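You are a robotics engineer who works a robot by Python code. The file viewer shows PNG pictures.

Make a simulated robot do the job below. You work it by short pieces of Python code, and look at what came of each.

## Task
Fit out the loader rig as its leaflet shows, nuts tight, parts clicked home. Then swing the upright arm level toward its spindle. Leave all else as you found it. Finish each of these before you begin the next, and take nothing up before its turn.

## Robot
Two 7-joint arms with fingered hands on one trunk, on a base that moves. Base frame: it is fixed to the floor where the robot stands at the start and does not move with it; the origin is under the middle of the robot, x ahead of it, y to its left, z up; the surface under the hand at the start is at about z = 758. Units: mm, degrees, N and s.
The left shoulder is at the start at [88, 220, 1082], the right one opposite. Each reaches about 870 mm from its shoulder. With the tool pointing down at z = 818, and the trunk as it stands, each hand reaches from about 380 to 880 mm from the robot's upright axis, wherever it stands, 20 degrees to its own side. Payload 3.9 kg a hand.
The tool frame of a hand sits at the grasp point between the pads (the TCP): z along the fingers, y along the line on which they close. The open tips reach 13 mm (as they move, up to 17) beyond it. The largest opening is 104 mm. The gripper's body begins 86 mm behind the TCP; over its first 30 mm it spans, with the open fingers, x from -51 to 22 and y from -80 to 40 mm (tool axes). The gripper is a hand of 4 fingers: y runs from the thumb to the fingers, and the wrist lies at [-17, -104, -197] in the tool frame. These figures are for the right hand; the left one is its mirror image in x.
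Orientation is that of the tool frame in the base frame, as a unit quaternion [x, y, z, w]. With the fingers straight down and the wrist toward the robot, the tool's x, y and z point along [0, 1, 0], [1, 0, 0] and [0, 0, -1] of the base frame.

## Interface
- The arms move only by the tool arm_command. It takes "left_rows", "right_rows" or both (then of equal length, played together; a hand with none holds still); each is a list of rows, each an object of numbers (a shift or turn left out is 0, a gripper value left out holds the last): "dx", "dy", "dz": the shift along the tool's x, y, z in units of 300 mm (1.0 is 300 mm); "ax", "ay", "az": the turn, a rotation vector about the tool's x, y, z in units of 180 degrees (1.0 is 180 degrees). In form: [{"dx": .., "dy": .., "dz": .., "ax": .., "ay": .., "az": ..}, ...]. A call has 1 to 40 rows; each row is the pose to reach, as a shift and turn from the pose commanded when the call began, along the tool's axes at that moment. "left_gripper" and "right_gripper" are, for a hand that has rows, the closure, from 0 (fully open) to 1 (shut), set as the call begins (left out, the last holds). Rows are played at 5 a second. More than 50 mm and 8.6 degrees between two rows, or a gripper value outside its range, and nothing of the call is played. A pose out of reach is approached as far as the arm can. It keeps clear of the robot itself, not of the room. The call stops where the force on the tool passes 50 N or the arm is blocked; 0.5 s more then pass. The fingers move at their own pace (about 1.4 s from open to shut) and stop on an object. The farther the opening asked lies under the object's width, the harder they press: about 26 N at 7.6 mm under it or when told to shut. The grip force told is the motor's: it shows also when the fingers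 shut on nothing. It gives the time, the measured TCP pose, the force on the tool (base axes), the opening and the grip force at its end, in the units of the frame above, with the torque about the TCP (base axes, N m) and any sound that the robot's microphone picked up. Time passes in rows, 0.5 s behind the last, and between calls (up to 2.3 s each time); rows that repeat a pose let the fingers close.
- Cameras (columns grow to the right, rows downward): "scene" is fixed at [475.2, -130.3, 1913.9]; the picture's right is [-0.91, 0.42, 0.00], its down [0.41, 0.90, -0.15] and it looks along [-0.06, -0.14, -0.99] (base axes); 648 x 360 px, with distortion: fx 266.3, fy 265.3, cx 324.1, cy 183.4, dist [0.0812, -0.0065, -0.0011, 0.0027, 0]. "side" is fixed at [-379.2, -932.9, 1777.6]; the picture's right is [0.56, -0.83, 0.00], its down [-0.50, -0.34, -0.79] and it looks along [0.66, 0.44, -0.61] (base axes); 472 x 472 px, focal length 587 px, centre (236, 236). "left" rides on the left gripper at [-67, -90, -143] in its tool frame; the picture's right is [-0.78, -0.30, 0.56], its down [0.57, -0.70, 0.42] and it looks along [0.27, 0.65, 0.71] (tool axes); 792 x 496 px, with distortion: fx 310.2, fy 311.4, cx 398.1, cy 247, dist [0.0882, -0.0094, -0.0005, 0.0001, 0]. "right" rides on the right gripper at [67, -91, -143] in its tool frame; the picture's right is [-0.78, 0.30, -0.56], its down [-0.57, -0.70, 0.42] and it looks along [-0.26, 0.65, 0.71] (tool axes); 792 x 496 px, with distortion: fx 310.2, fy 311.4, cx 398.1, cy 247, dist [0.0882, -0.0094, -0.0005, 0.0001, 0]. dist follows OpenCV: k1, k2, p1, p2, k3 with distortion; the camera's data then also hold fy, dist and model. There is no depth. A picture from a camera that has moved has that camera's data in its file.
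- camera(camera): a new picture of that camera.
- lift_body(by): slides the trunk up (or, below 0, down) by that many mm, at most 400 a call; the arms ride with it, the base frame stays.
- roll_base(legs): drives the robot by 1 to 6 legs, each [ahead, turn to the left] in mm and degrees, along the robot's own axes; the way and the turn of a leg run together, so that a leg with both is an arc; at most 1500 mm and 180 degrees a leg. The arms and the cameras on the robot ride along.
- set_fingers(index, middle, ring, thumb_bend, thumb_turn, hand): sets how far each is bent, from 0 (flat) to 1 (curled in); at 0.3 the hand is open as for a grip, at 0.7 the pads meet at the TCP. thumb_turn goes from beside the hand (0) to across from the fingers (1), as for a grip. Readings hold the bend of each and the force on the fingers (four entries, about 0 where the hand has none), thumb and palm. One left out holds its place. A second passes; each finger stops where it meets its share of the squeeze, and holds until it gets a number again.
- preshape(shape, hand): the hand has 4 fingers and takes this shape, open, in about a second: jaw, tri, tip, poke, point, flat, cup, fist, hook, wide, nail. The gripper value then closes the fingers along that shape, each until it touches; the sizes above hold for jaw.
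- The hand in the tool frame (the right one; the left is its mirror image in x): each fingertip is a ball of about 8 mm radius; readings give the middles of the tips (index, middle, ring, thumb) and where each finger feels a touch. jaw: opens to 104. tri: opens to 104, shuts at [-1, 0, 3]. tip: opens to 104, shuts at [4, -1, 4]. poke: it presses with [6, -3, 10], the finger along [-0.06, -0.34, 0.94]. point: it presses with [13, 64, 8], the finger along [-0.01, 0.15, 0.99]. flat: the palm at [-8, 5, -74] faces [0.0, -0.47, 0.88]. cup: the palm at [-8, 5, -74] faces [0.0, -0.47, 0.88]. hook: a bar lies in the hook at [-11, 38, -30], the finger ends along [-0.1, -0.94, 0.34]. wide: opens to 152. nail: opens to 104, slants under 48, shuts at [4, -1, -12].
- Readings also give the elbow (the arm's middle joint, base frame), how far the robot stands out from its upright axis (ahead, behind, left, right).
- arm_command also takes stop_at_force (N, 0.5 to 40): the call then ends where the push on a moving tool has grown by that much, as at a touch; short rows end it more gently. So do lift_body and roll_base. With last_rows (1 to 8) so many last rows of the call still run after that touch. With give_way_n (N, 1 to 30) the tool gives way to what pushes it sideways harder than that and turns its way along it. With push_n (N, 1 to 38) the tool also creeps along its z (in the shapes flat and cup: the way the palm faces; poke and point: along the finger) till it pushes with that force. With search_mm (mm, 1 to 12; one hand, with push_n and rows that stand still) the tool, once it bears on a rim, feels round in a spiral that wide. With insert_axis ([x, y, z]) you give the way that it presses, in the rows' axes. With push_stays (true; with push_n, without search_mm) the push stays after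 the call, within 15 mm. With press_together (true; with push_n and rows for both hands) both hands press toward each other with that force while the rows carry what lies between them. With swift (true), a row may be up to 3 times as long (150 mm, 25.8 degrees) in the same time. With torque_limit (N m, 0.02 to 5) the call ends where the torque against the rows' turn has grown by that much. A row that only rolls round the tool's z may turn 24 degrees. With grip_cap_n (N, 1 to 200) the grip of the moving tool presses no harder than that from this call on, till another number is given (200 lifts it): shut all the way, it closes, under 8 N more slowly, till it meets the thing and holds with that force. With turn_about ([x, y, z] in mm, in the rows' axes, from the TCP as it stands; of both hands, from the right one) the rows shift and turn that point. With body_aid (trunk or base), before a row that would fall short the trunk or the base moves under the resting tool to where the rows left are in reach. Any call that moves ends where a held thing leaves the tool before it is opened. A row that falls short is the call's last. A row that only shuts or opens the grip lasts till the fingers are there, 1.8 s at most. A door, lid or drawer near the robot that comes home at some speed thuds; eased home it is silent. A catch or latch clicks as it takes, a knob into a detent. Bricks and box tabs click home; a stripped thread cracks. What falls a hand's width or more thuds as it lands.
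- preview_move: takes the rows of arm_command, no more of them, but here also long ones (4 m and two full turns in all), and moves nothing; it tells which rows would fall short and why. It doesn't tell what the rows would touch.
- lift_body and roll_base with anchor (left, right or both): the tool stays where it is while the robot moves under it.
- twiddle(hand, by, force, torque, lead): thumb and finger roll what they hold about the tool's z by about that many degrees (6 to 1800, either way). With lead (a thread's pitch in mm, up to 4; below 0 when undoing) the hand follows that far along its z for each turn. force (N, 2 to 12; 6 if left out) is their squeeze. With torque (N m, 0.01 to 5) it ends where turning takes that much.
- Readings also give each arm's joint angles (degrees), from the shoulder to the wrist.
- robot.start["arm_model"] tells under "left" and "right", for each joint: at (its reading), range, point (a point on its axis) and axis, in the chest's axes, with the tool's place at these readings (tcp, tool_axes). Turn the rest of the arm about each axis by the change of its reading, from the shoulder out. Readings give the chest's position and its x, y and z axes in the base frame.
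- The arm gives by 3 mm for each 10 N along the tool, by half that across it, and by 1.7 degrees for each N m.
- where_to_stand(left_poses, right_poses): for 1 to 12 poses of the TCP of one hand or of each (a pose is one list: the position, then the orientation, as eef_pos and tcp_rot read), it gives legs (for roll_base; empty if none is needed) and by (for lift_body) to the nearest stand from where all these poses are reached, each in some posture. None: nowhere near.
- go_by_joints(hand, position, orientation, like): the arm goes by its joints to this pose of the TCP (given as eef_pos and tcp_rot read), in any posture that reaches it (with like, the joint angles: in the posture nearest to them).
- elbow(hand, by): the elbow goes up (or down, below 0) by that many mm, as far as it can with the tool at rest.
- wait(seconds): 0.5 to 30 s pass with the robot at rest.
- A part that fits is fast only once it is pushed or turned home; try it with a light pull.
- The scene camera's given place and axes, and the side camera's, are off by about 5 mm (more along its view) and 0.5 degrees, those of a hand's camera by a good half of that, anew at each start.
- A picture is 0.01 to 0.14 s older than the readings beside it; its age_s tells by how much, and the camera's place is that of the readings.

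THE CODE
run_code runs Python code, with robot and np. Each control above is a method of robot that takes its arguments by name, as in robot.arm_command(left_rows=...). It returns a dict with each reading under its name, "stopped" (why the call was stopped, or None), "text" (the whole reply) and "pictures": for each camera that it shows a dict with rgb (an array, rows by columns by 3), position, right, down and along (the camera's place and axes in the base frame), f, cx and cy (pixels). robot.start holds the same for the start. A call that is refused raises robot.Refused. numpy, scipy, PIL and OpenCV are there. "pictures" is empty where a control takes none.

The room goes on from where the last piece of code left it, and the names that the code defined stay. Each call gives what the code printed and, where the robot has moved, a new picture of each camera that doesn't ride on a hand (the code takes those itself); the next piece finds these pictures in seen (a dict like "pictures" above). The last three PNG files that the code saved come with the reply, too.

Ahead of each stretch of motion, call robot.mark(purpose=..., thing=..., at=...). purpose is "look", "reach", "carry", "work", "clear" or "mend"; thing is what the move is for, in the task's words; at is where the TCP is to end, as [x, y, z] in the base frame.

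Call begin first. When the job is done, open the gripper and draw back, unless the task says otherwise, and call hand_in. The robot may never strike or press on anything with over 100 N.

Request:
begin()

```text
The code runs in /workdir/runs/start0.
clock: 0.0
left_eef_pos: [573.6, 140.0, 1042.1]
left_tcp_rot: [0.707, 0.707, 0.001, 0.0]
left_force: [0.6, 0.0, -1.1]
left_moment: [0.0, 0.02, 0.0]
left_gripper_width: 103.5
left_grip_force: 0.0
left_shape: jaw
left_bend: [0.3, 0.3, 0.3, 0.3, 0.98]
left_finger forces: [0.0, 0.0, 0.0, 0.0, 0.0, 0.1]
left_fingertips: [[-12.0, 58.6, 3.5], [10.3, 60.2, 4.3], [34.2, 60.4, 0.5], [-0.3, -60.3, 0.8]]
left_joint angles: [60.5, 52.7, -30.7, 119.0, 55.9, -104.3, 58.9]
left_elbow: [312.9, 397.9, 1035.5]
right_eef_pos: [541.7, -231.3, 1099.5]
right_tcp_rot: [0.708, 0.707, 0.0, 0.001]
right_force: [0.5, -0.8, 0.6]
right_moment: [0.0, 0.03, 0.01]
right_gripper_width: 103.5
right_grip_force: 0.1
right_shape: jaw
right_bend: [0.3, 0.3, 0.3, 0.3, 0.98]
right_finger forces: [0.0, 0.1, 0.0, 0.0, 0.0, 0.1]
right_fingertips: [[11.2, 59.1, 2.4], [-10.9, 59.7, 4.3], [-35.2, 59.2, -0.2], [-0.3, -60.4, 0.9]]
right_joint angles: [80.3, 89.9, -48.2, 123.5, 86.3, -83.3, 55.7]
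right_elbow: [199.1, -475.0, 1169.3]
trunk travel left (down, up): [-525.0, 415.0]
robot x, y, heading: [-1.4, -1.0, -0.0]
stands out: [651.0, 235.0, 474.0, 544.0]
chest position: [-0.7, -1.1, 1072.2]
chest axes: [[1.0, 0.0, -0.0002], [0.0, 1.0, 0.0], [0.0002, 0.0, 1.0]]
at 0 s; pictures: scene, side
```

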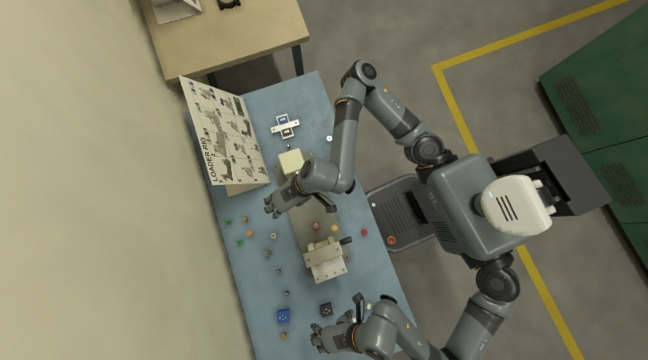

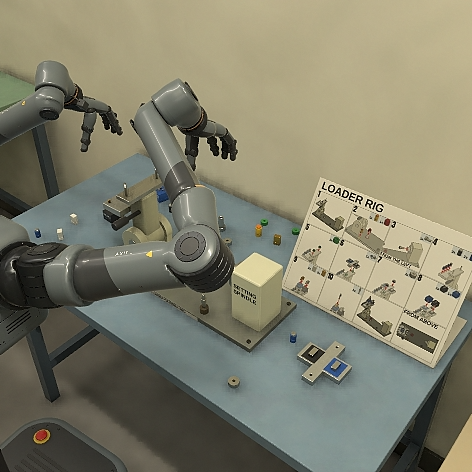

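```python
from PIL import Image
import cv2, json
print(robot.start.keys())
print(robot.start['arm_model'])
P={}
for c in ['scene','side','left','right']:
    r=robot.camera(camera=c)
    P[c]=r['pictures'][c]
    print(c,{k:v for k,v in P[c].items() if k!='rgb'})
for c in ['left','right']:
    Image.fromarray(P[c]['rgb']).resize((1584,992),Image.LANCZOS).save(c+'.png')
Image.fromarray(P['side']['rgb']).resize((472*3,472*3),Image.LANCZOS).save('side.png')
```

```text
dict_keys(['stopped', 'text', 'clock', 'left_eef_pos', 'left_tcp_rot', 'left_force', 'left_moment', 'left_gripper_width', 'left_grip_force', 'left_shape', 'left_bend', 'left_finger forces', 'left_fingertips', 'left_joint angles', 'left_elbow', 'right_eef_pos', 'right_tcp_rot', 'right_force', 'right_moment', 'right_gripper_width', 'right_grip_force', 'right_shape', 'right_bend', 'right_finger forces', 'right_fingertips', 'right_joint angles', 'right_elbow', 'trunk travel left (down, up)', 'robot x, y, heading', 'stands out', 'chest position', 'chest axes', 'pictures', 'arm_model'])
{'left': {'at': [60.51, 52.68, -30.67, 119.02, 55.86, -104.3, 58.85], 'range': [[-66.0, 170.0], [-23.0, 147.0], [-147.0, 147.0], [2.0, 144.0], [-164.0, 164.0], [-115.0, 115.0], [-172.0, 172.0]], 'point': [[69.8, 153.6, 0.1], [87.7, 220.0, 10.0], [149.2, 278.4, -8.3], [312.9, 397.5, -37.5], [368.7, 316.3, 17.9], [469.1, 155.9, 165.3], [502.2, 155.9, 121.4]], 'axis': [[0.0001, -0.9553, -0.2955], [0.4921, -0.2572, 0.8317], [-0.7088, -0.6731, 0.2112], [0.1837, -0.4653, -0.8659], [-0.2517, 0.8293, -0.499], [-0.6833, -0.5174, -0.5151], [-0.602, 0.0, 0.7985]], 'slides': [False, False, False, False, False, False, False], 'tcp': [573.6, 139.1, -31.2], 'tool_axes': [[-0.0001, 1.0, 0.0], [1.0, 0.0001, 0.0002], [0.0002, 0.0, -1.0]]}, 'right':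 {'at': [80.28, 89.92, -48.17, 123.48, 86.3, -83.33, 55.73], 'range': [[-66.0, 170.0], [-23.0, 147.0], [-147.0, 147.0], [2.0, 144.0], [-164.0, 164.0], [-115.0, 115.0], [-172.0, 172.0]], 'point': [[69.8, -153.5, 0.1], [90.1, -218.0, 16.4], [115.4, -298.4, 36.7], [198.9, -475.0, 97.5], [276.0, -402.5, 137.4], [436.5, -247.2, 224.6], [469.6, -247.2, 180.7]], 'axis': [[-0.0001, -0.9553, 0.2956], [-0.1686, -0.2913, -0.9417], [0.2926, -0.9271, 0.2344], [-0.5021, 0.0597, 0.8628], [0.5174, 0.8201, 0.2443], [0.6592, -0.564, 0.4974], [0.6021, -0.0004, -0.7984]], 'slides': [False, False, False, False, False, False, False], 'tcp': [541.0, -230.4, 28.1], 'tool_axes': [[0.0011, 1.0, 0.0004], [1.0, -0.0011, 0.0004], [0.0004, 0.0004, -1.0]]}}
scene {'position': array([ 475.2, -130.3, 1913.9]), 'right': array([-0.9075,  0.42  ,  0.    ]), 'down': array([ 0.415 ,  0.8967, -0.1537]), 'along': array([-0.0646, -0.1395, -0.9881]), 'f': 266.3, 'cx': 324.1, 'cy': 183.4, 'fy': 265.3, 'dist': array([ 0.0812, -0.0065, -0.0011,  0.0027,  0.    ]), 'model': 'radial', 'age_s': 0.046}
side {'position': array([-379.2, -932.9, 1777.6]), 'right': array([ 0.5585, -0.8295,  0.    ]), 'down': array([-0.504 , -0.3393, -0.7943]), 'along': array([ 0.6589,  0.4436, -0.6075]), 'f': 587.0, 'cx': 236.0, 'cy': 236.0, 'age_s': 0.022}
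left {'position': array([ 482.5,   71.4, 1183.1]), 'right': array([-0.2972, -0.7753, -0.5573]), 'down': array([-0.7014,  0.5733, -0.4234]), 'along': array([ 0.6478,  0.2651, -0.7142]), 'f': 310.2, 'cx': 398.1, 'cy': 247.0, 'fy': 311.4, 'dist': array([ 0.0882, -0.0094, -0.0005,  0.0001,  0.    ]), 'model': 'radial', 'age_s': 0.042}
right {'position': array([ 451.2, -163.3, 1242.3]), 'right': array([ 0.2952, -0.777 ,  0.556 ]), 'down': array([-0.7025, -0.5708, -0.425 ]), 'along': array([ 0.6475, -0.2651, -0.7144]), 'f': 310.2, 'cx': 398.1, 'cy': 247.0, 'fy': 311.4, 'dist': array([ 0.0882, -0.0094, -0.0005,  0.0001,  0.    ]), 'model': 'radial', 'age_s': 0.037}
at 0 s; pictures: left.png, right.png, side.png
```

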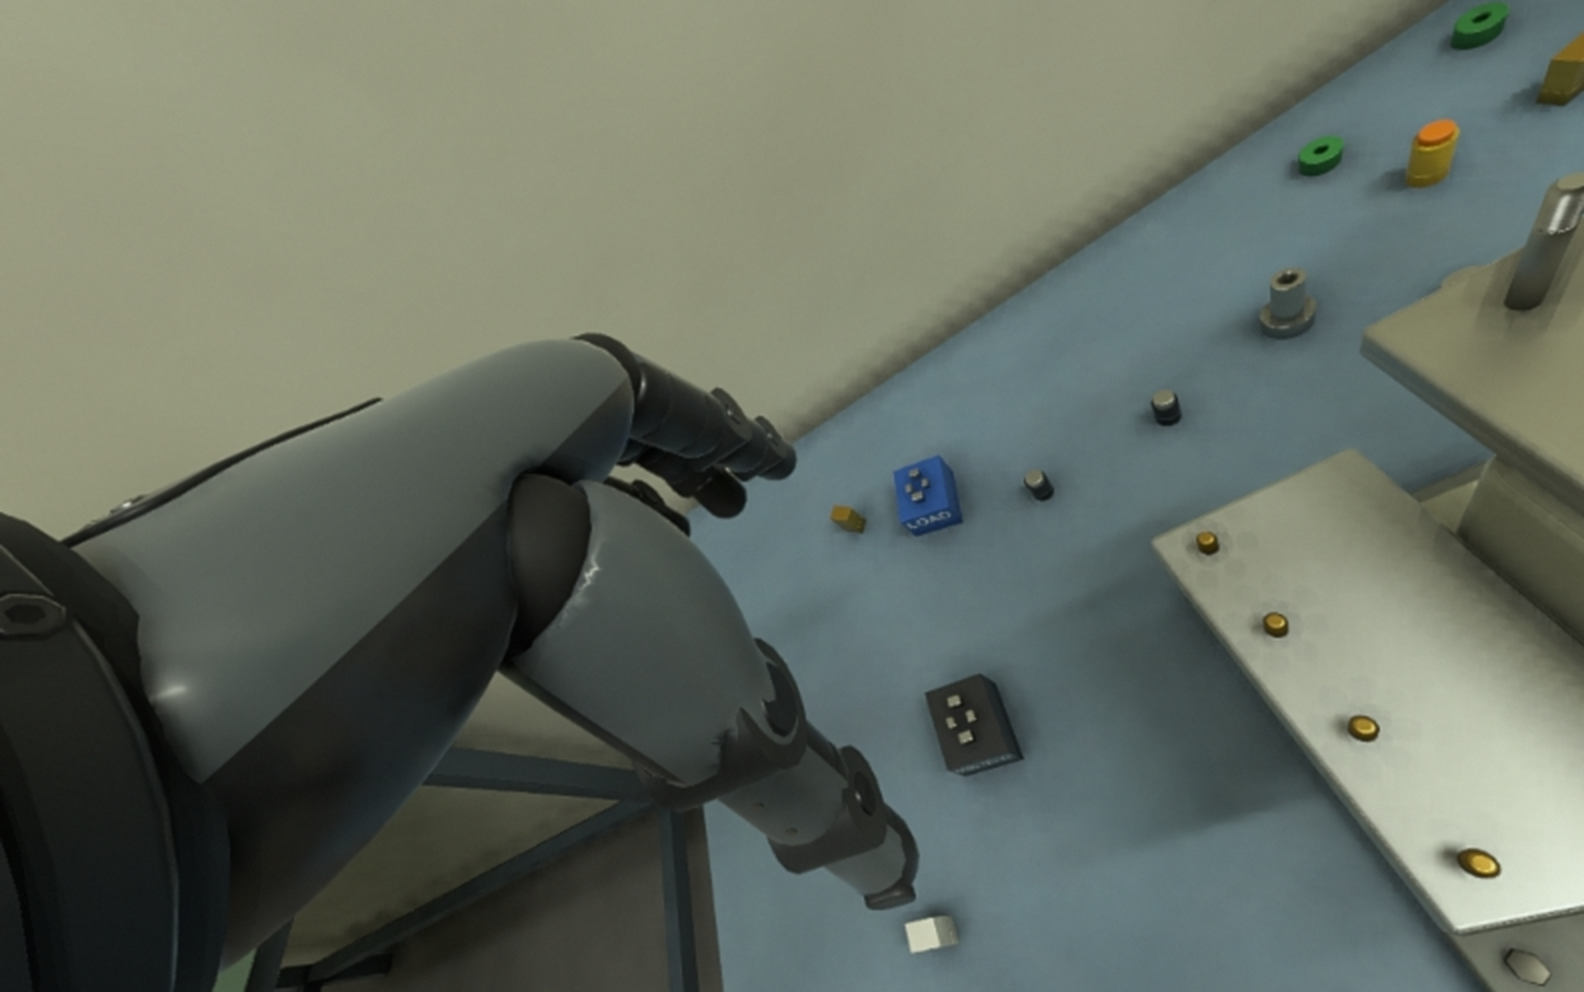

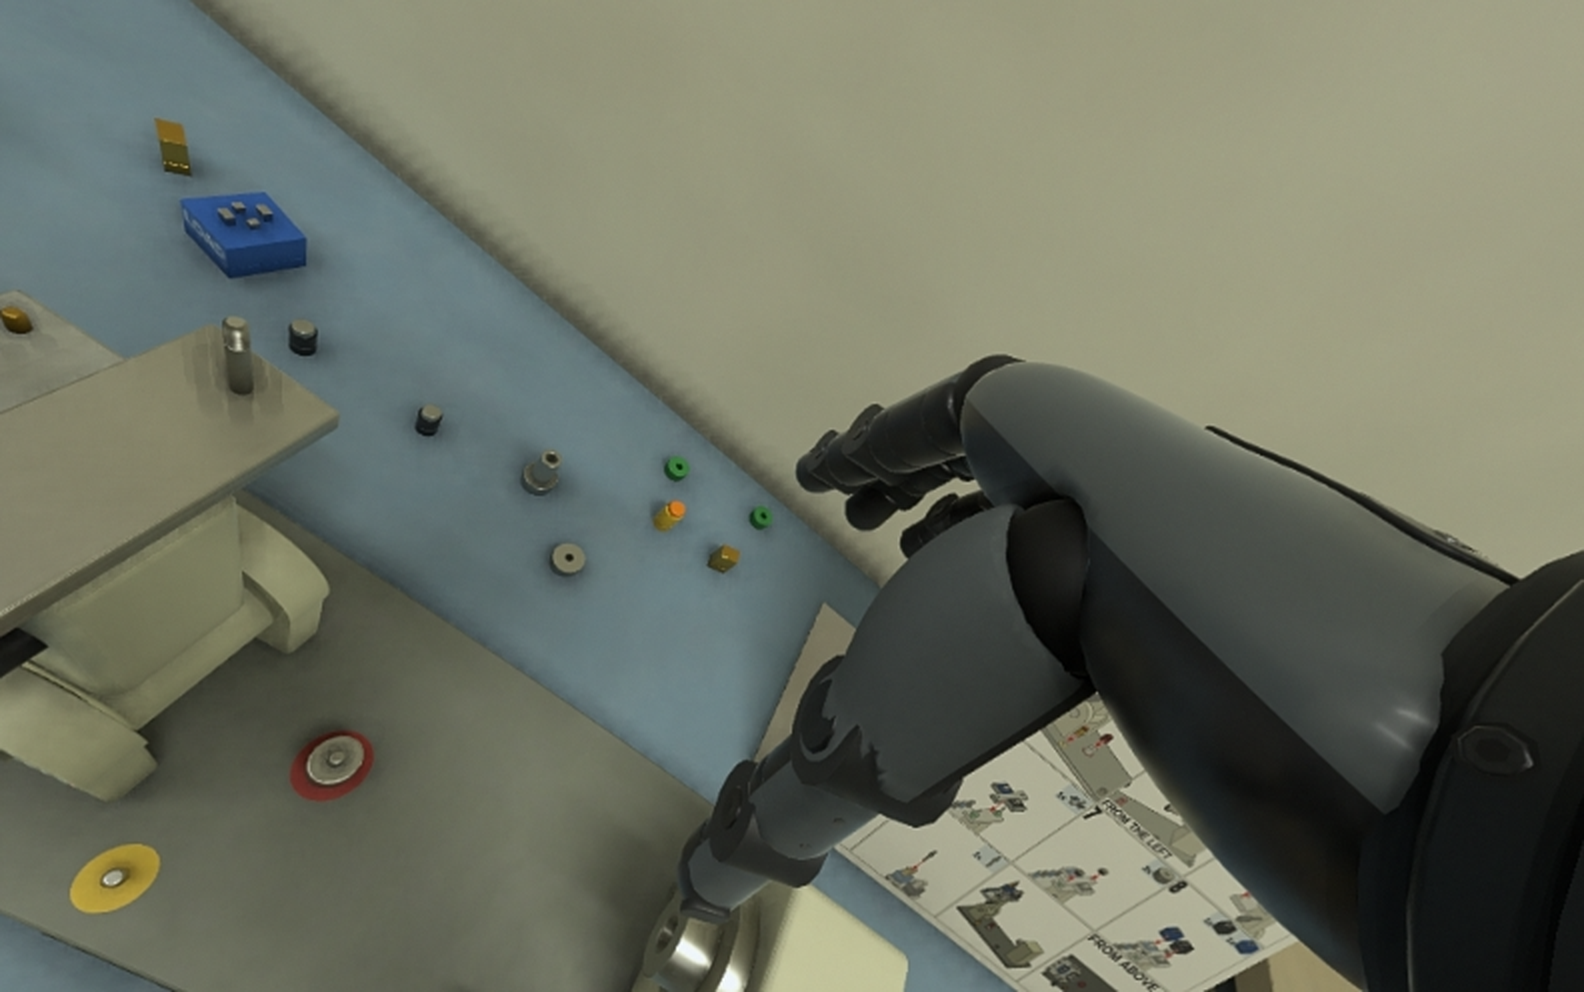

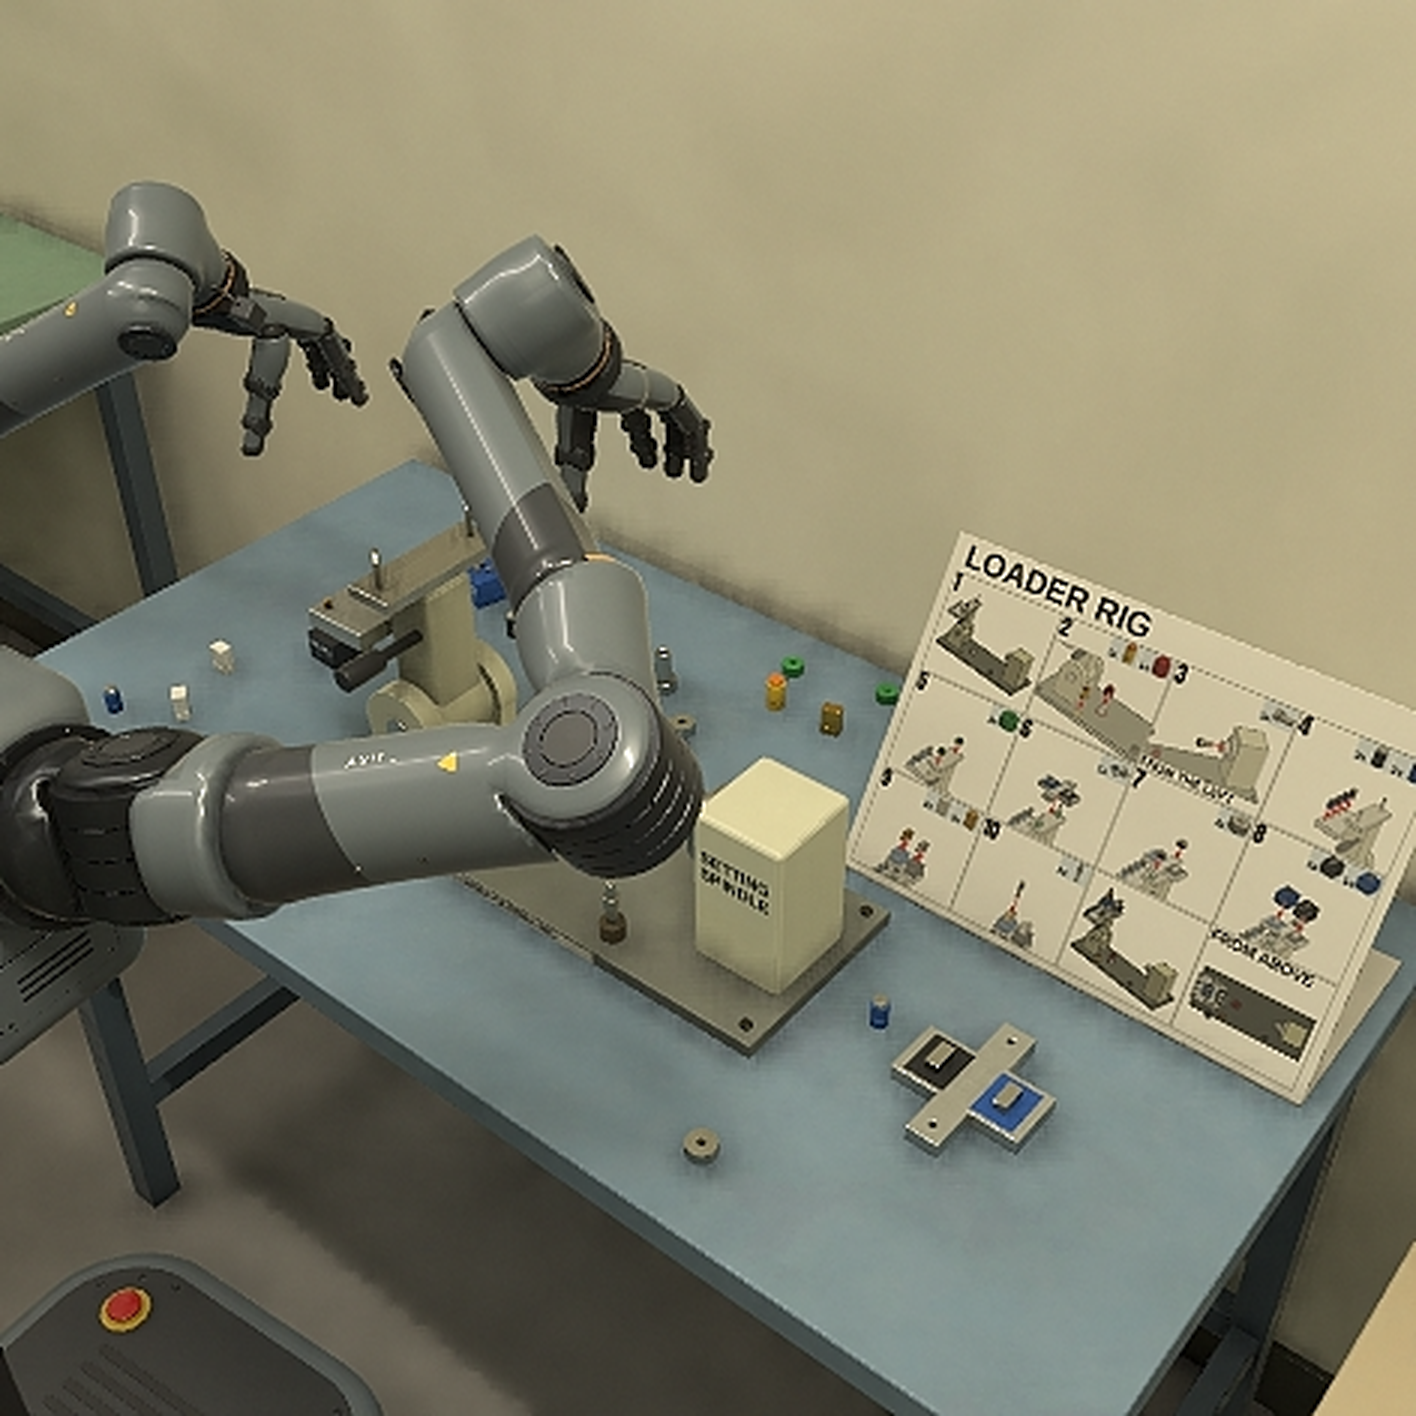

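```python
from scipy.spatial.transform import Rotation as Rot, Slerp
np.set_printoptions(precision=1,suppress=True,linewidth=160)
def Kd(p):
    K=np.array([[p['f'],0,p['cx']],[0,p.get('fy',p['f']),p['cy']],[0,0,1.]])
    return K,np.array(p.get('dist',np.zeros(5)),float)
def Rc(p): return np.array([p['right'],p['down'],p['along']],float)
def ray(p,u,v):
    K,d=Kd(p)
    x=cv2.undistortPointsIter(np.array([[[u,v]]],float),K,d,None,None,(3,50,1e-9))[0,0]
    w=Rc(p).T@np.array([x[0],x[1],1.]); return np.array(p['position'],float),w/np.linalg.norm(w)
def onz(p,u,v,z):
    o,w=ray(p,u,v); return o+w*(z-o[2])/w[2]
def proj(p,X):
    K,d=Kd(p); X=np.atleast_2d(np.array(X,float))
    Xc=(X-np.array(p['position']))@Rc(p).T
    uv,_=cv2.projectPoints(Xc,np.zeros(3),np.zeros(3),K,d); return uv[:,0].squeeze()
def tri(*obs):
    A=np.zeros((3,3));b=np.zeros(3);rs=[]
    for p,u,v in obs:
        o,w=ray(p,u,v);M=np.eye(3)-np.outer(w,w);A+=M;b+=M@o;rs.append((o,M))
    X=np.linalg.solve(A,b); return X,[round(float(np.linalg.norm(M@(X-o))),1) for o,M in rs]
def crop(p,u0,v0,u1,v1,s,name,grid=0,pts=None):
    im=p['rgb'] if isinstance(p,dict) else p
    u0=max(0,int(u0));v0=max(0,int(v0));u1=min(im.shape[1],int(u1));v1=min(im.shape[0],int(v1))
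    a=np.array(Image.fromarray(im[v0:v1,u0:u1]).resize((int((u1-u0)*s),int((v1-v0)*s)),Image.BICUBIC)).copy()
    if grid:
        for u in range((u0//grid+1)*grid,u1,grid):
            x=int((u-u0+.5)*s); cv2.line(a,(x,0),(x,8),(255,255,0),1); cv2.putText(a,str(u),(x-12,20),0,0.4,(255,255,0),1)
        for v in range((v0//grid+1)*grid,v1,grid):
            y=int((v-v0+.5)*s); cv2.line(a,(0,y),(8,y),(255,255,0),1); cv2.putText(a,str(v),(10,y+4),0,0.4,(255,255,0),1)
    if pts is not None:
        for u,v in np.atleast_2d(pts):
            x=int(round((u-u0+.5)*s-.5));y=int(round((v-v0+.5)*s-.5)); cv2.drawMarker(a,(x,y),(255,0,255),cv2.MARKER_CROSS,9,1)
    if name: Image.fromarray(a).save(name)
    return a
P0=dict(P)
crop(P['scene'],160,50,420,360,4.5,'a.png',20)
crop(P['side'],270,165,472,375,6,'b.png',20)
```

```text
at 0 s; pictures: a.png, b.png
```

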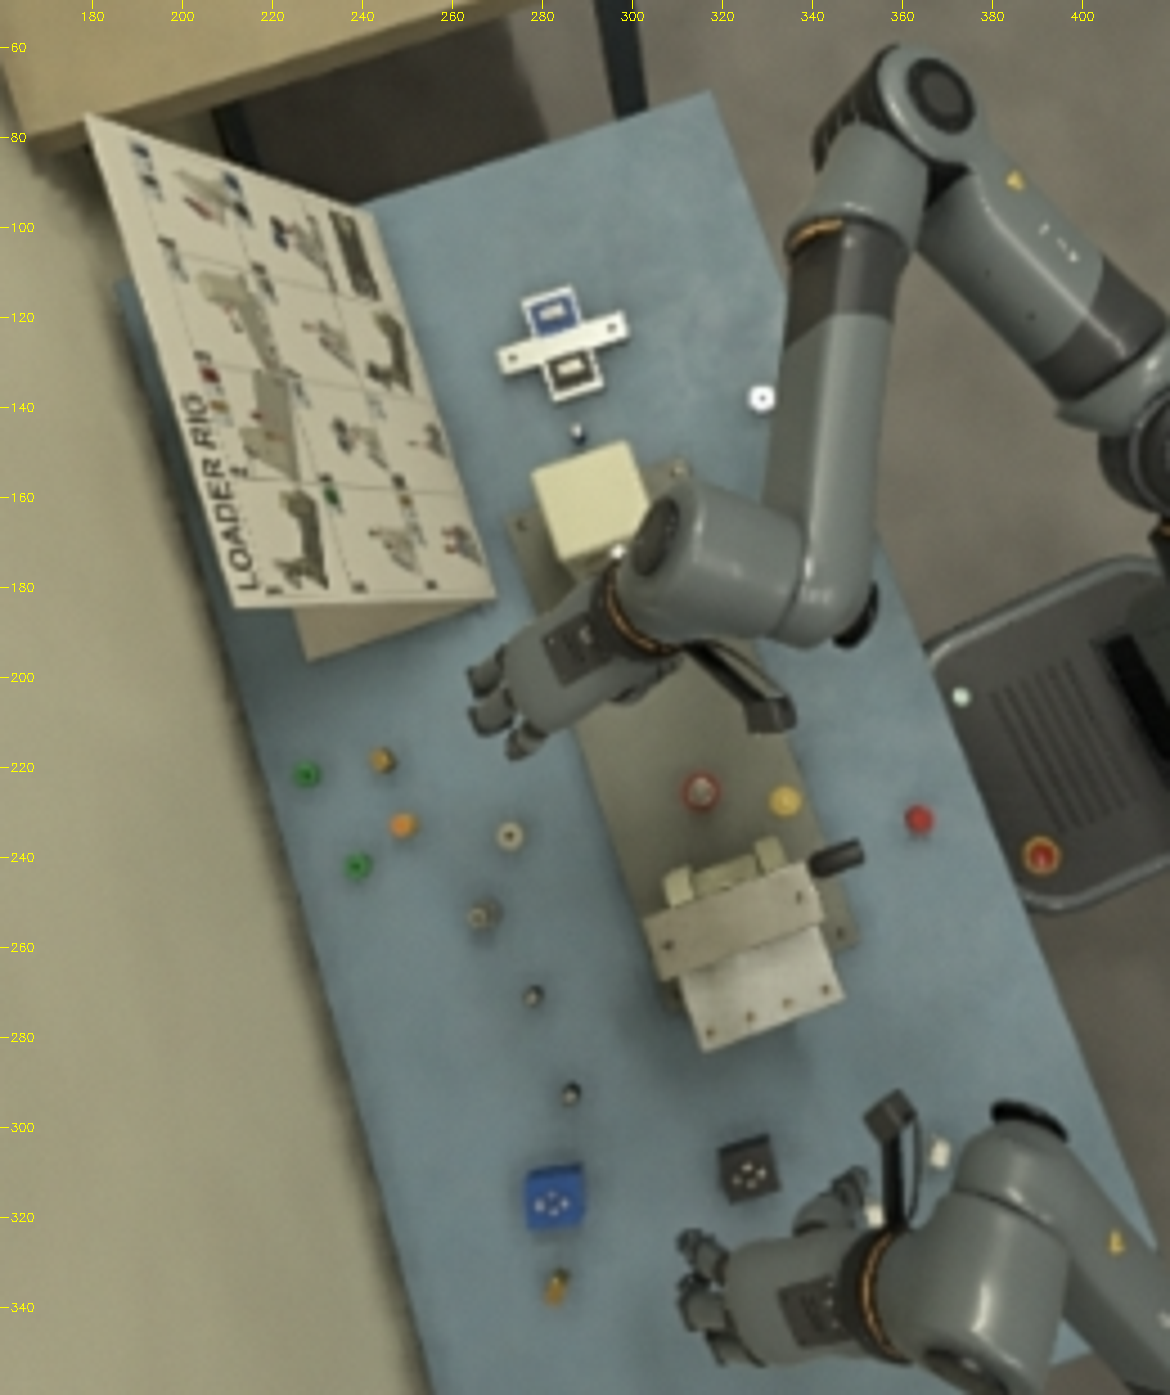

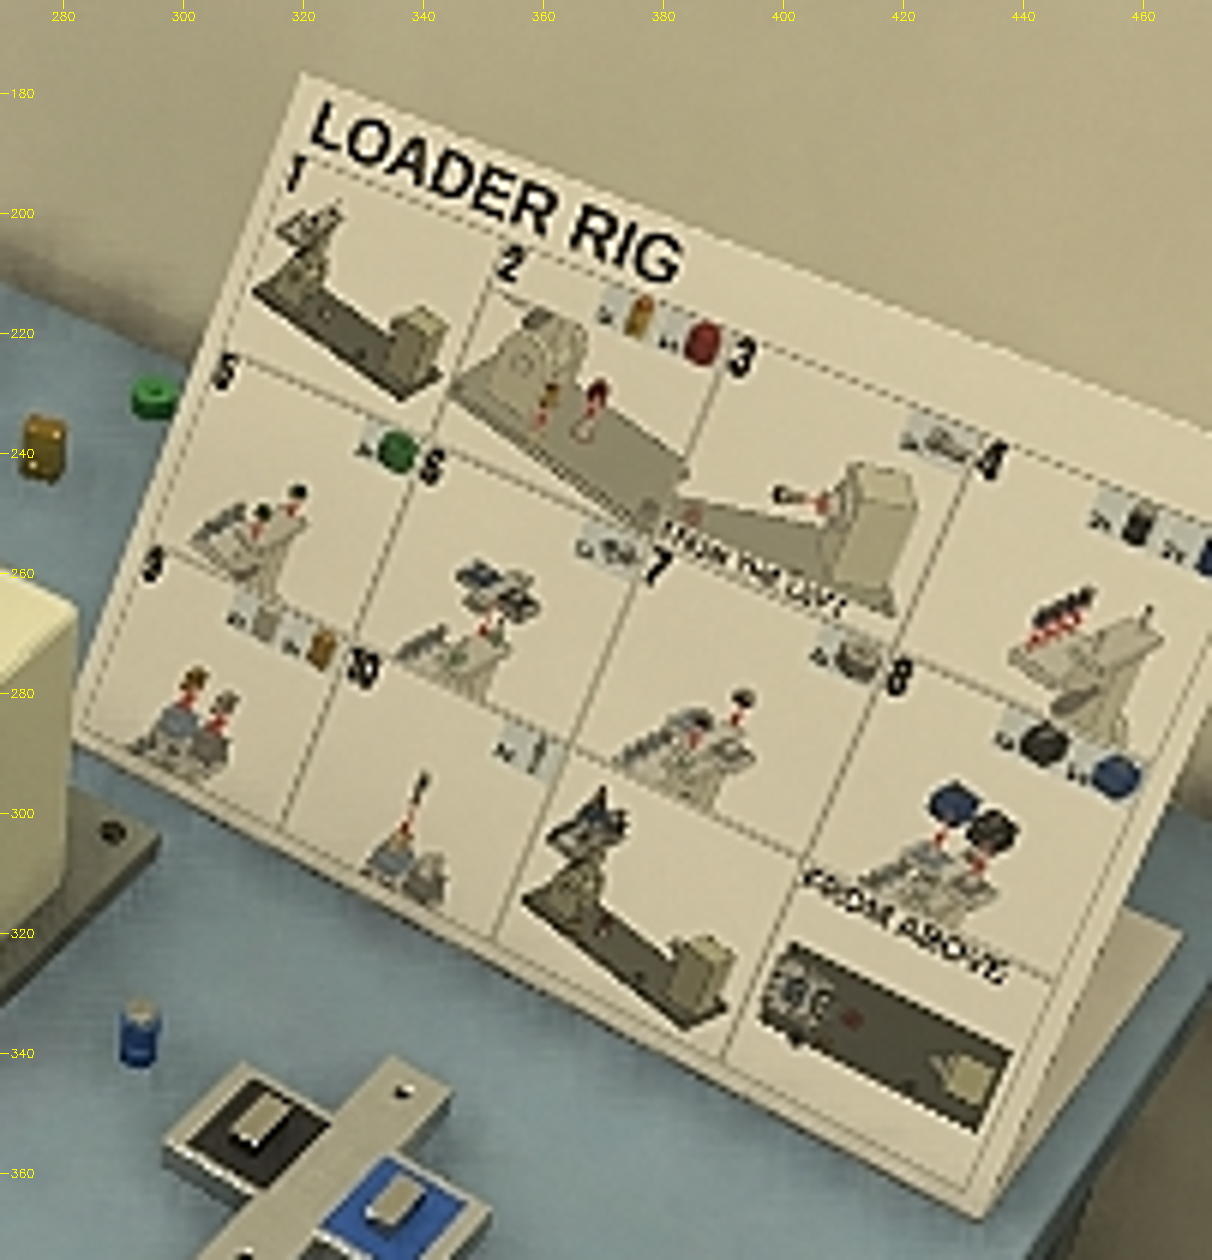

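```python
sc,sd,L0,R0=P0['scene'],P0['side'],P0['left'],P0['right']
def S(x,y): return (sc,160+x/4.5-.5,50+y/4.5-.5)
def B(x,y): return (sd,270+x/6-.5,165+y/6-.5)
def D(x,y): return (sd,x/3-.5,y/3-.5)
def Lp(x,y): return (L0,x/2-.5,y/2-.5)
def Rp(x,y): return (R0,x/2-.5,y/2-.5)
print('leaf TL',tri(S(235,606),B(303,72)))
print('leaf BL',tri(S(495,597),B(72,735)))
print('leaf BR',tri(S(372,213),B(980,1220)))
print('leaf TR',onz(*S(86,114),990))
print('nut1',tri(S(762,398),D(702,1143)))
print('nut2',tri(S(510,835),D(682,721),Rp(568,558)))
print('green1',tri(S(357,866),D(793,661),Rp(677,467),Lp(1321,150)))
print('green2',tri(S(305,775),D(887,689),Rp(763,516),Lp(1482,18)))
print('orange',tri(S(402,826),D(776,678),Rp(676,509),Lp(1438,131)))
print('stud far',tri(S(668,945),Rp(235,322),Lp(1575,181)))
print('stud near',tri(S(799,897),D(375,551)))
print('spindle top near corner',tri(S(625,442),D(778,857)))
print('blk1',tri(S(533,996),Rp(430,412),Lp(1164,399)))
print('blk2',tri(S(571,1094),Rp(303,328),Lp(1035,477)))
print('pins',[tri(S(*a),Lp(*b)) for a,b in [((710,1032),(1207,540)),((749,1017),(1276,622)),((787,1003),(1365,727)),((825,990),(1482,862))]])
print('red pad',tri(S(701,791),Rp(336,758)))
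print('yel pad',tri(S(785,801),Rp(113,878)))
for n,q in dict(red=S(919,819),mint=S(961,697),w1=S(939,1153),w2=S(875,1215),blue=S(555,1203),black=S(749,1173),fing1=S(556,1290),fing2=S(382,760),bush=S(480,916),bl=S(577,433),plate=S(562,343)).items(): print(n,onz(*q,780))
for q in [S(709,92),S(118,285),S(1090,1180),S(430,1390)]: print(onz(*q,758))
```

```text
leaf TL (array([ 761.8, -413.8, 1016.3]), [0.1, 0.1])
leaf BL (array([ 616.7, -401.8,  752.6]), [1.9, 1.9])
leaf BR (array([ 571.8, -816.1,  756.6]), [1.3, 1.3])
leaf TR [ 726.7 -845.   990. ]
nut1 (array([ 294.1, -472.5,  761.6]), [0.6, 0.6])
nut2 (array([ 688. , -182.5,  764.9]), [1.6, 1.4, 2.9])
green1 (array([ 828.8, -216.9,  762.8]), [0.5, 2.4, 4.8, 2.1])
green2 (array([ 840.9, -316.2,  762.4]), [1.4, 2.2, 4.6, 1.3])
orange (array([ 772. , -232.5,  784.1]), [1.5, 1.8, 3.9, 1.7])
stud far (array([ 570.2,  -51.3, 1021.2]), [1.0, 0.1, 1.0])
stud near (array([ 468.2,  -40.9, 1019.3]), [2.0, 2.0])
spindle top near corner (array([ 441.1, -441.2,  911.8]), [0.3, 0.3])
blk1 (array([725.1, -40.8, 774.1]), [0.7, 1.7, 2.3])
blk2 (array([726.9,  50.3, 776. ]), [1.2, 1.8, 3.0])
pins [(array([575.2,  28.6, 934.3]), [0.2, 0.2]), (array([543.1,  31.4, 933.9]), [0.2, 0.2]), (array([511.1,  34.5, 933.1]), [0.9, 0.9]), (array([479.4,  37.6, 937.7]), [1.4, 1.4])]
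red pad (array([ 509.9, -143.6,  767.5]), [0.5, 0.5])
yel pad (array([ 440.2, -102.4,  769.9]), [2.1, 2.1])
red [336.9 -36.  780. ]
mint [ 250.8 -121.2  780. ]
w1 [450.  228.5 780. ]
w2 [523.2 250.  780. ]
blue [772.4 124.5 780. ]
black [608.8 174.2 780. ]
fing1 [798.2 187.5 780. ]
fing2 [ 767.5 -295.5  780. ]
bush [ 739.7 -126.5  780. ]
bl [ 475.6 -510.2  780. ]
plate [ 452.  -600.2  780. ]
[ 205.7 -791.6  758. ]
[ 827.7 -844.4  758. ]
[337.9 309.2 758. ]
[931.7 217.8 758. ]
at 0 s; pictures: none, as the robot has not moved
```

```python
ST=dict(robot.start)
def upd(r):
    global ST
    for k,v in r.items():
        if k!='pictures': ST[k]=v
    return r
def pose(h): return np.array(ST[h+'_eef_pos'],float),Rot.from_quat(ST[h+'_tcp_rot'])
RD=Rot.from_matrix(np.array([[0,1,0],[1,0,0],[0,0,-1.]]).T)
def Rz(a): return Rot.from_euler('z',a,degrees=True)
def Ry(a): return Rot.from_euler('y',a,degrees=True)
def Rx(a): return Rot.from_euler('x',a,degrees=True)
def down(yaw): return Rz(yaw)*RD
def torows(h,poses,base=None):
    p0,R0_=base if base is not None else pose(h); rows=[]
    for p,R in poses:
        d=R0_.inv().apply(np.array(p,float)-p0)/300; a=(R0_.inv()*R).as_rotvec()/np.pi
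        rows.append(dict(dx=float(d[0]),dy=float(d[1]),dz=float(d[2]),ax=float(a[0]),ay=float(a[1]),az=float(a[2])))
    return rows
def path(h,wps,v=40,w=7.5,blend=40,start=None,ease=True):
    # smooth path through way points (pos,Rot); v mm and w deg a row at most
    p0,R0_=start if start is not None else pose(h)
    ps=[p0]+[np.array(p,float) for p,_ in wps]; Rs=[R0_]+[R for _,R in wps]
    T=[0]
    for i in range(1,len(ps)):
        T.append(T[-1]+max(np.linalg.norm(ps[i]-ps[i-1])/v,np.degrees((Rs[i-1].inv()*Rs[i]).magnitude())/w,1e-3))
    T=np.array(T); sl=Slerp(T,Rot.concatenate(Rs)); ps=np.array(ps)
    def pos(t):
        q=np.array([np.interp(t,T,ps[:,k]) for k in range(3)])
        for i in range(1,len(ps)-1):
            b=min(blend/v,(T[i]-T[i-1])/2,(T[i+1]-T[i])/2)
            if abs(t-T[i])<b:
                a=np.array([np.interp(T[i]-b,T,ps[:,k]) for k in range(3)]);c=np.array([np.interp(T[i]+b,T,ps[:,k]) for k in range(3)])
                s=(t-T[i]+b)/(2*b); q=(1-s)**2*a+2*s*(1-s)*ps[i]+s*s*c
        return q
    n=int(np.ceil(T[-1]+(1.3 if ease and T[-1]>1 else 0)))
    wt=np.ones(n)
    if ease and n>=3: wt[0]=0.5;wt[-1]=0.35; wt[-2]=min(wt[-2],0.85)
    ts=np.cumsum(wt)/wt.sum()*T[-1]
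    return [(pos(t),sl(min(t,T[-1]))) for t in ts]
def show(h,r=None):
    p,R=pose(h)
    print(h,'pos',p,'z',np.round(R.apply([0,0,1]),3).tolist(),'yaw %.1f'%np.degrees(np.arctan2(*R.apply([0,1,0])[1::-1])),'F',ST[h+'_force'],'w',ST[h+'_gripper_width'],'gf',ST[h+'_grip_force'],'t',ST['clock'])
    if r is not None:
        if r.get('stopped'): print('STOPPED',r['stopped'])
        known=('clock','left_','right_','trunk travel','robot x','stands out','chest ')
        for l in r['text'].split('\n'):
            if l.strip() and not l.startswith(known): print('  >',l)
def play(h,poses,grip=None,quiet=False,**kw):
    if grip is not None: kw[h+'_gripper']=float(grip)
    r=upd(robot.arm_command(**{h+'_rows':torows(h,poses)},**kw))
    if not quiet: show(h,r)
    return r
def move(h,wps,v=40,w=7.5,blend=40,grip=None,**kw):
    ps=path(h,wps,v,w,blend)
    assert len(ps)<=40,len(ps)
    return play(h,ps,grip,**kw)
def prev(h,wps,**kw):
    r=robot.preview_move(**{h+'_rows':torows(h,path(h,wps,**kw))}); print(r['text']); return r
PICS=[]
def cam(c):
    r=upd(robot.camera(camera=c)); p=dict(r['pictures'][c]); p['name']=c
    if c in('left','right'): p['tcp']=pose(c); p['tips']=np.array(ST[c+'_fingertips'])
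    PICS.append(p); p['i']=len(PICS)-1; return p
CT={}
for h in('left','right'):
    p,R=pose(h); CT[h]=(R.inv().apply(P0[h]['position']-p),Rc(P0[h])@R.as_matrix()); P0[h]['tcp']=(p,R); P0[h]['name']=h
    print(CT[h][0],np.round(CT[h][1],3).tolist())
def vcam(h,p,R):
    q=dict(P0[h]); q['position']=np.array(p)+R.apply(CT[h][0]); M=CT[h][1]@R.as_matrix().T
    q['right'],q['down'],q['along']=M; return q
TL=np.array([762,-414,1016.]);BL=np.array([617,-402,756.]);BR=np.array([572,-816,756.]);TR=TL+BR-BL
ex=(BR-BL)/np.linalg.norm(BR-BL);ey=(TL-BL)/np.linalg.norm(TL-BL);nn=np.cross(ex,ey);nn/=np.linalg.norm(nn)
mask=np.zeros((496,792),np.uint8)
cv2.fillPoly(mask,[np.array([[395,235],[440,200],[500,175],[610,210],[750,285],[792,275],[792,496],[680,496],[600,430],[545,345],[480,405],[415,425],[355,465],[335,455],[340,420],[370,380],[410,330],[445,280],[415,260]])],1)
free=np.pad(1-mask,1); sdf=cv2.distanceTransform(free,cv2.DIST_L2,5)[1:-1,1:-1]
G=np.array([BL+a*(BR-BL)+b*(TL-BL) for a in np.linspace(.03,.97,9) for b in np.linspace(.03,.88,7)])
hp=np.array([[12,68,12],[-35,68,10],[0,-68,10],[25,75,-30],[-51,75,-30],[-51,-80,-110],[-17,-104,-197]])
def score(x,G):
    R=Rot.from_rotvec(x[3:]/180*np.pi)*RD; q=vcam('right',x[:3],R); H=x[:3]+R.apply(hp)
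    pen=np.maximum(0,35-(H-BL)@nn).sum()+np.maximum(0,815-H[:,2]).sum()
    Xc=(G-q['position'])@Rc(q).T
    if (Xc[:,2]<30).any() or np.abs(Xc[:,:2]/Xc[:,2:]).max()>1.6: return -100
    uv=proj(q,G);u2=proj(q,G+ex)-uv;u3=proj(q,G+ey)-uv
    res=np.linalg.svd(np.stack([u2,u3],1),compute_uv=False)[:,1]
    ins=(uv[:,0]>0)&(uv[:,0]<791)&(uv[:,1]>0)&(uv[:,1]<495)
    vis=np.zeros(len(G));vis[ins]=sdf[uv[ins,1].astype(int),uv[ins,0].astype(int)]>0
    return res.min()*.5+res.mean()*.5-4*(1-vis.mean())-pen*.02-np.linalg.norm(x[3:])*.002
from scipy.optimize import differential_evolution
o=differential_evolution(lambda x:-score(x,G),[(400,700),(-850,-450),(820,1100),(-50,50),(-50,50),(-70,50)],seed=1,maxiter=80,popsize=12,tol=1e-4)
print(o.x,-o.fun); xl=o.x; Rl=Rot.from_rotvec(xl[3:]/180*np.pi)*RD
q=vcam('right',xl[:3],Rl);print(q['position'],proj(q,[TL,TR,BR,BL]),Rl.apply([0,0,1]))
r=prev('right',[((xl[0]-20,-520,1060),Rl),(xl[:3],Rl)])
```

```text
[ -68.4  -90.9 -141.2] [[-0.776, -0.298, 0.556], [0.573, -0.702, 0.423], [0.264, 0.647, 0.715]]
[  67.7  -90.4 -143. ] [[-0.777, 0.297, -0.554], [-0.571, -0.702, 0.425], [-0.263, 0.647, 0.716]]
[ 506.8 -802.8  872.9   32.3  -19.9   -7. ] 0.9335508219345342
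[ 372.9 -799.   996.3] [[ 13.8 -41.5]
 [459.4  28.5]
 [404.1 356.8]
 [-14.1 277. ]] [ 0.4  0.5 -0.8]
right hand would fall short: row 15, 16, 17, 18 (row 15: the arm is stretched; short by 11.0 mm and 0.0 degrees; no clear posture reaches the last pose from here; with body_aid the robot looks for a place from which the rows are in reach)
right fingertips at the last pose, as now bent (base frame): [[563.0, -802.0, 894.0], [564.0, -821.0, 881.0], [561.0, -843.0, 870.0], [450.0, -789.0, 855.0]]
at 0 s; pictures: scene, side
```

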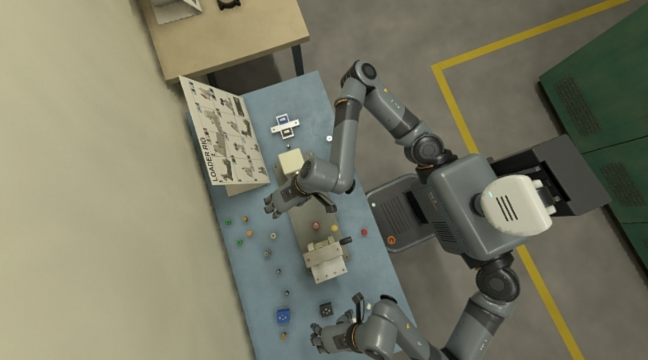

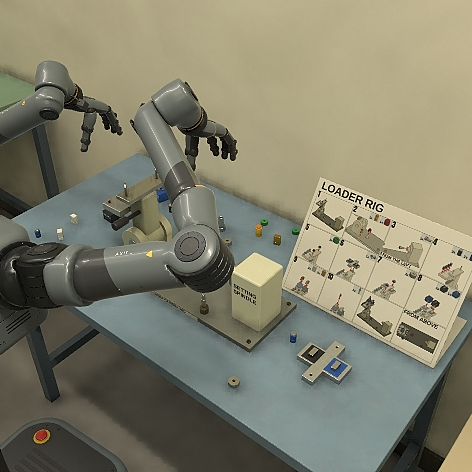

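```python
def score2(x,G):
    R=Rot.from_rotvec(x[3:]/180*np.pi)*RD
    wr=x[:3]+R.apply([-17,-104,-197])
    pen=max(0,np.linalg.norm(wr-[88,-220,1082])-620)*.02
    H=x[:3]+R.apply(hp)
    inb=(H[:,0]>400)&(H[:,0]<570)&(H[:,1]>-490)
    pen+=np.maximum(0,950-H[inb,2]).sum()*.02
    return score(x,G)-pen
LK=[]
for a0,a1,b0,b1 in [(.03,.5,.03,.75),(.5,.97,.03,.88)]:
    G=np.array([BL+a*(BR-BL)+b*(TL-BL) for a in np.linspace(a0,a1,7) for b in np.linspace(b0,b1,8)])
    o=differential_evolution(lambda x:-score2(x,G),[(400,750),(-850,-400),(820,1100),(-50,50),(-50,50),(-70,50)],seed=1,maxiter=120,popsize=12,tol=1e-4)
    xl=o.x; Rl=Rot.from_rotvec(xl[3:]/180*np.pi)*RD
    q=vcam('right',xl[:3],Rl);print(xl,-o.fun,q['position'],proj(q,G[[0,7,-8,-1]]).tolist(),np.round(Rl.apply([0,0,1]),2).tolist())
    LK.append((xl[:3],Rl))
r=prev('right',[((LK[0][0][0]-20,-480,1060),LK[0][1]),LK[0],LK[1]])
```

```text
[ 549.8 -621.9  848.4   24.   -28.2  -27.4] 1.2229591996336628 [ 425.3 -557.3  964.8] [[2.3605720382148547, 380.1278102024281], [0.2694859469141875, 1.583392380606199], [346.40015472442826, 351.43865959786876], [352.82802505026353, 81.07536819328391]] [0.54, 0.26, -0.8]
[ 540.7 -795.3  890.1   19.5  -31.   -33.3] 1.1403151383495422 [ 424.5 -709.6 1001.3] [[1.1906259739830602, 475.1210948812284], [1.1742122484269544, 2.4511026693815836], [355.8900738475983, 397.844079013624], [358.6668684333056, 95.6854888589383]] [0.57, 0.15, -0.81]
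every row is in reach
right fingertips at the last pose, as now bent (base frame): [[588.0, -819.0, 915.0], [580.0, -838.0, 904.0], [567.0, -857.0, 897.0], [498.0, -758.0, 866.0]]
at 0 s; pictures: scene, side
```

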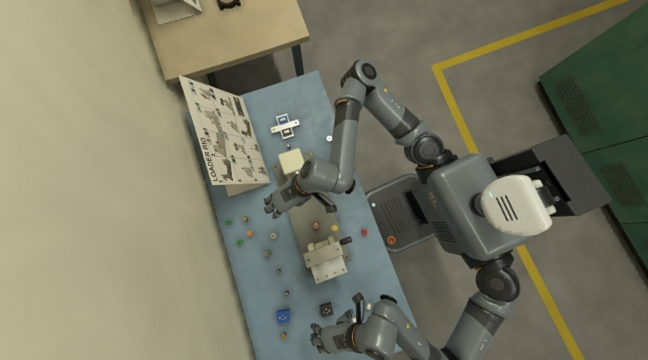

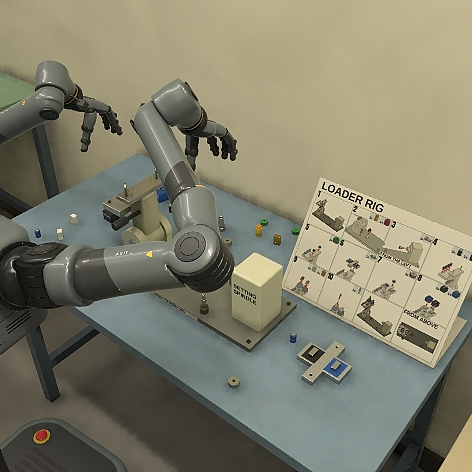

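```python
robot.mark(purpose='look',thing='leaflet',at=LK[1][0].tolist())
r=move('right',[((525,-560,1030),LK[1][1]),LK[1]],v=45,blend=100)
pA=cam('right')
crop(pA,0,0,450,496,3,'a.png')
```

```text
right pos [ 541.  -793.6  891.7] z [0.569, 0.156, -0.807] yaw -40.3 F [0.3, -0.6, -0.1] w 103.9 gf 0.1 t 3.5
  > right joints allow a turn about the tool's z of: [20.0, -10.0]
at 4 s; pictures: scene, side, a.png
```

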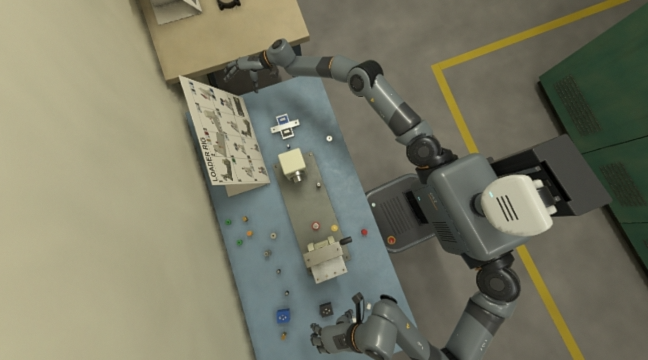

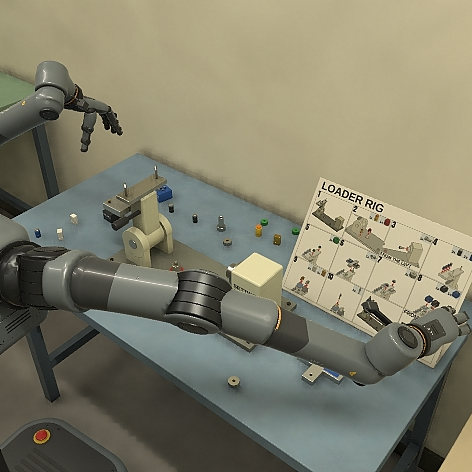

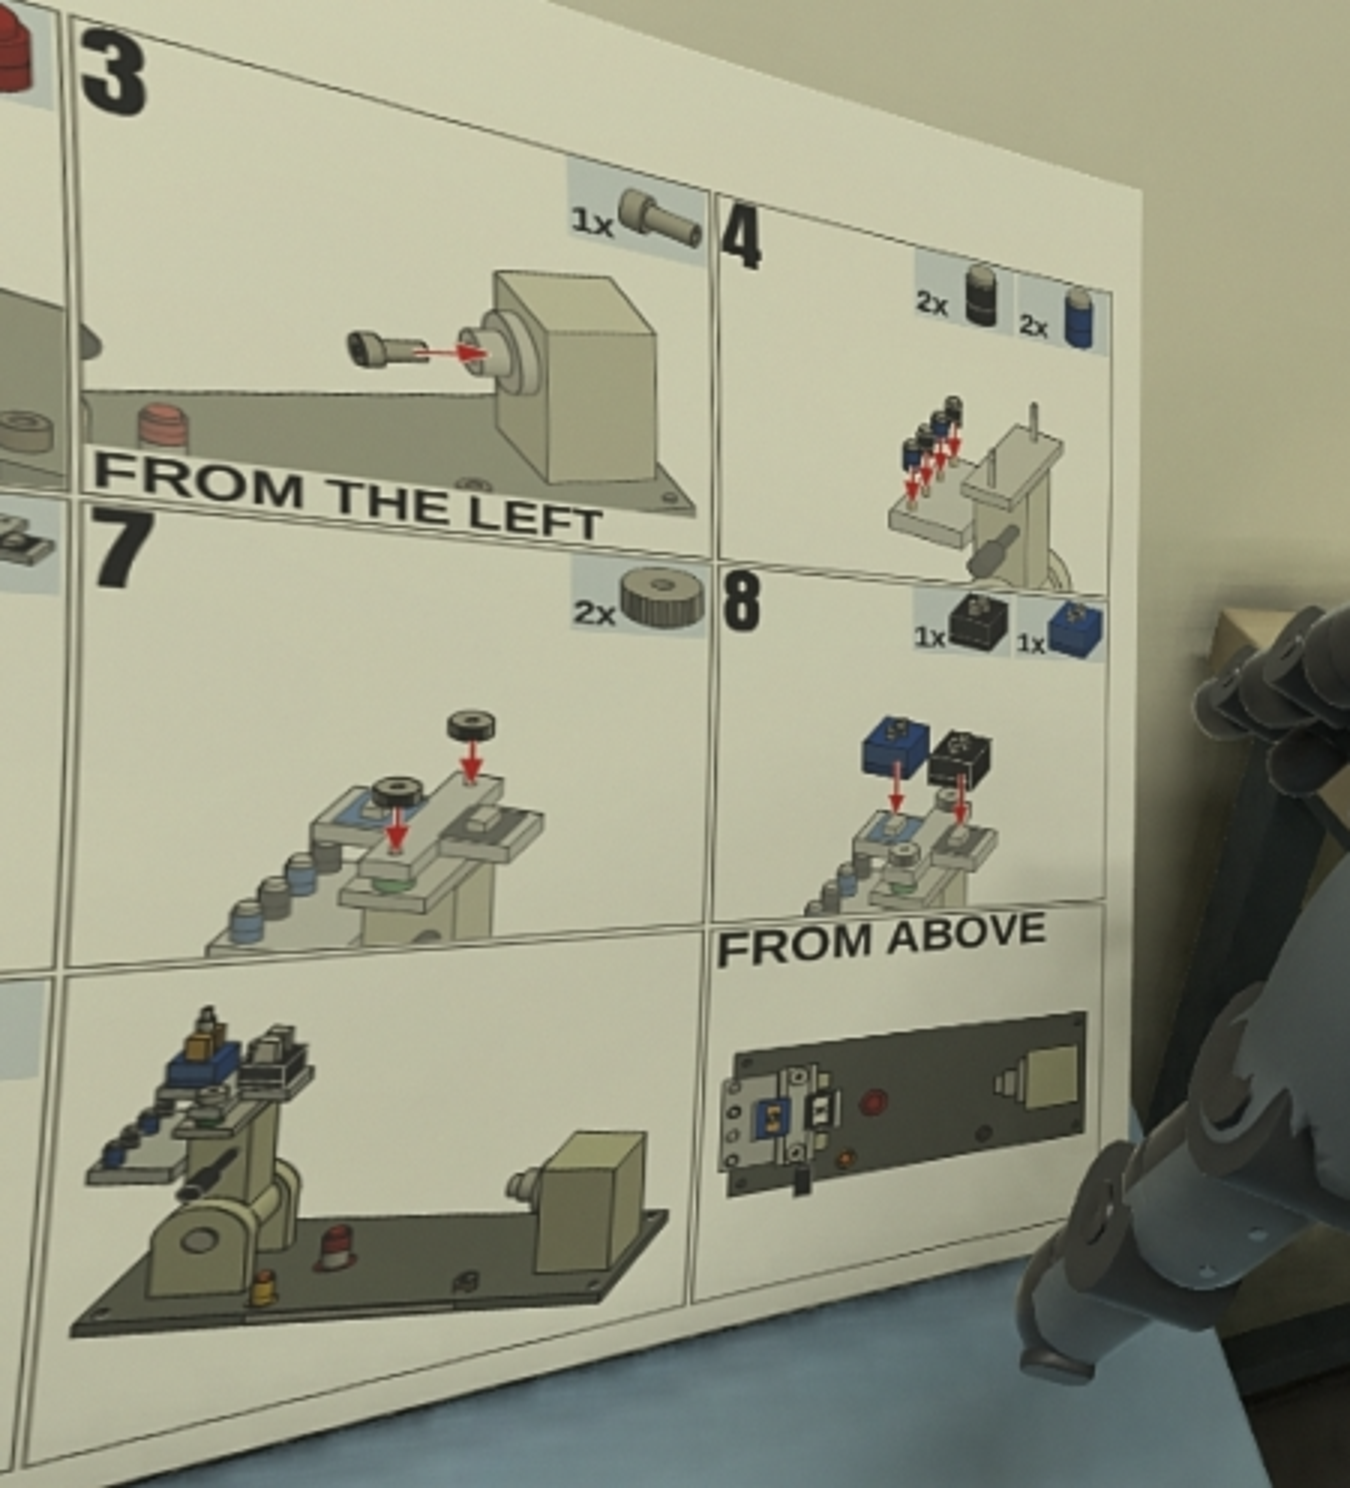

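```python
def camavg(c,n=4):
    ps=[cam(c) for _ in range(n)]
    p=ps[-1]; p['rgb']=np.clip(np.mean([q['rgb'].astype(float) for q in ps],0)+.5,0,255).astype(np.uint8)
    del PICS[-n:-1]; p['i']=len(PICS)-1
    return p
pA=camavg('right'); sc1=camavg('scene'); sd1=camavg('side')
a=crop(pA,280,80,375,310,6,None); b=crop(pA,15,325,135,450,6,None); c=crop(pA,235,335,315,405,9,None)
im=np.zeros((1380,570+720,3),np.uint8); im[:a.shape[0],:570]=a; im[:750,570:570+720]=b; im[750:750+630,570:570+720]=c
Image.fromarray(im).save('a.png')
```

```text
at 4 s; pictures: a.png
```

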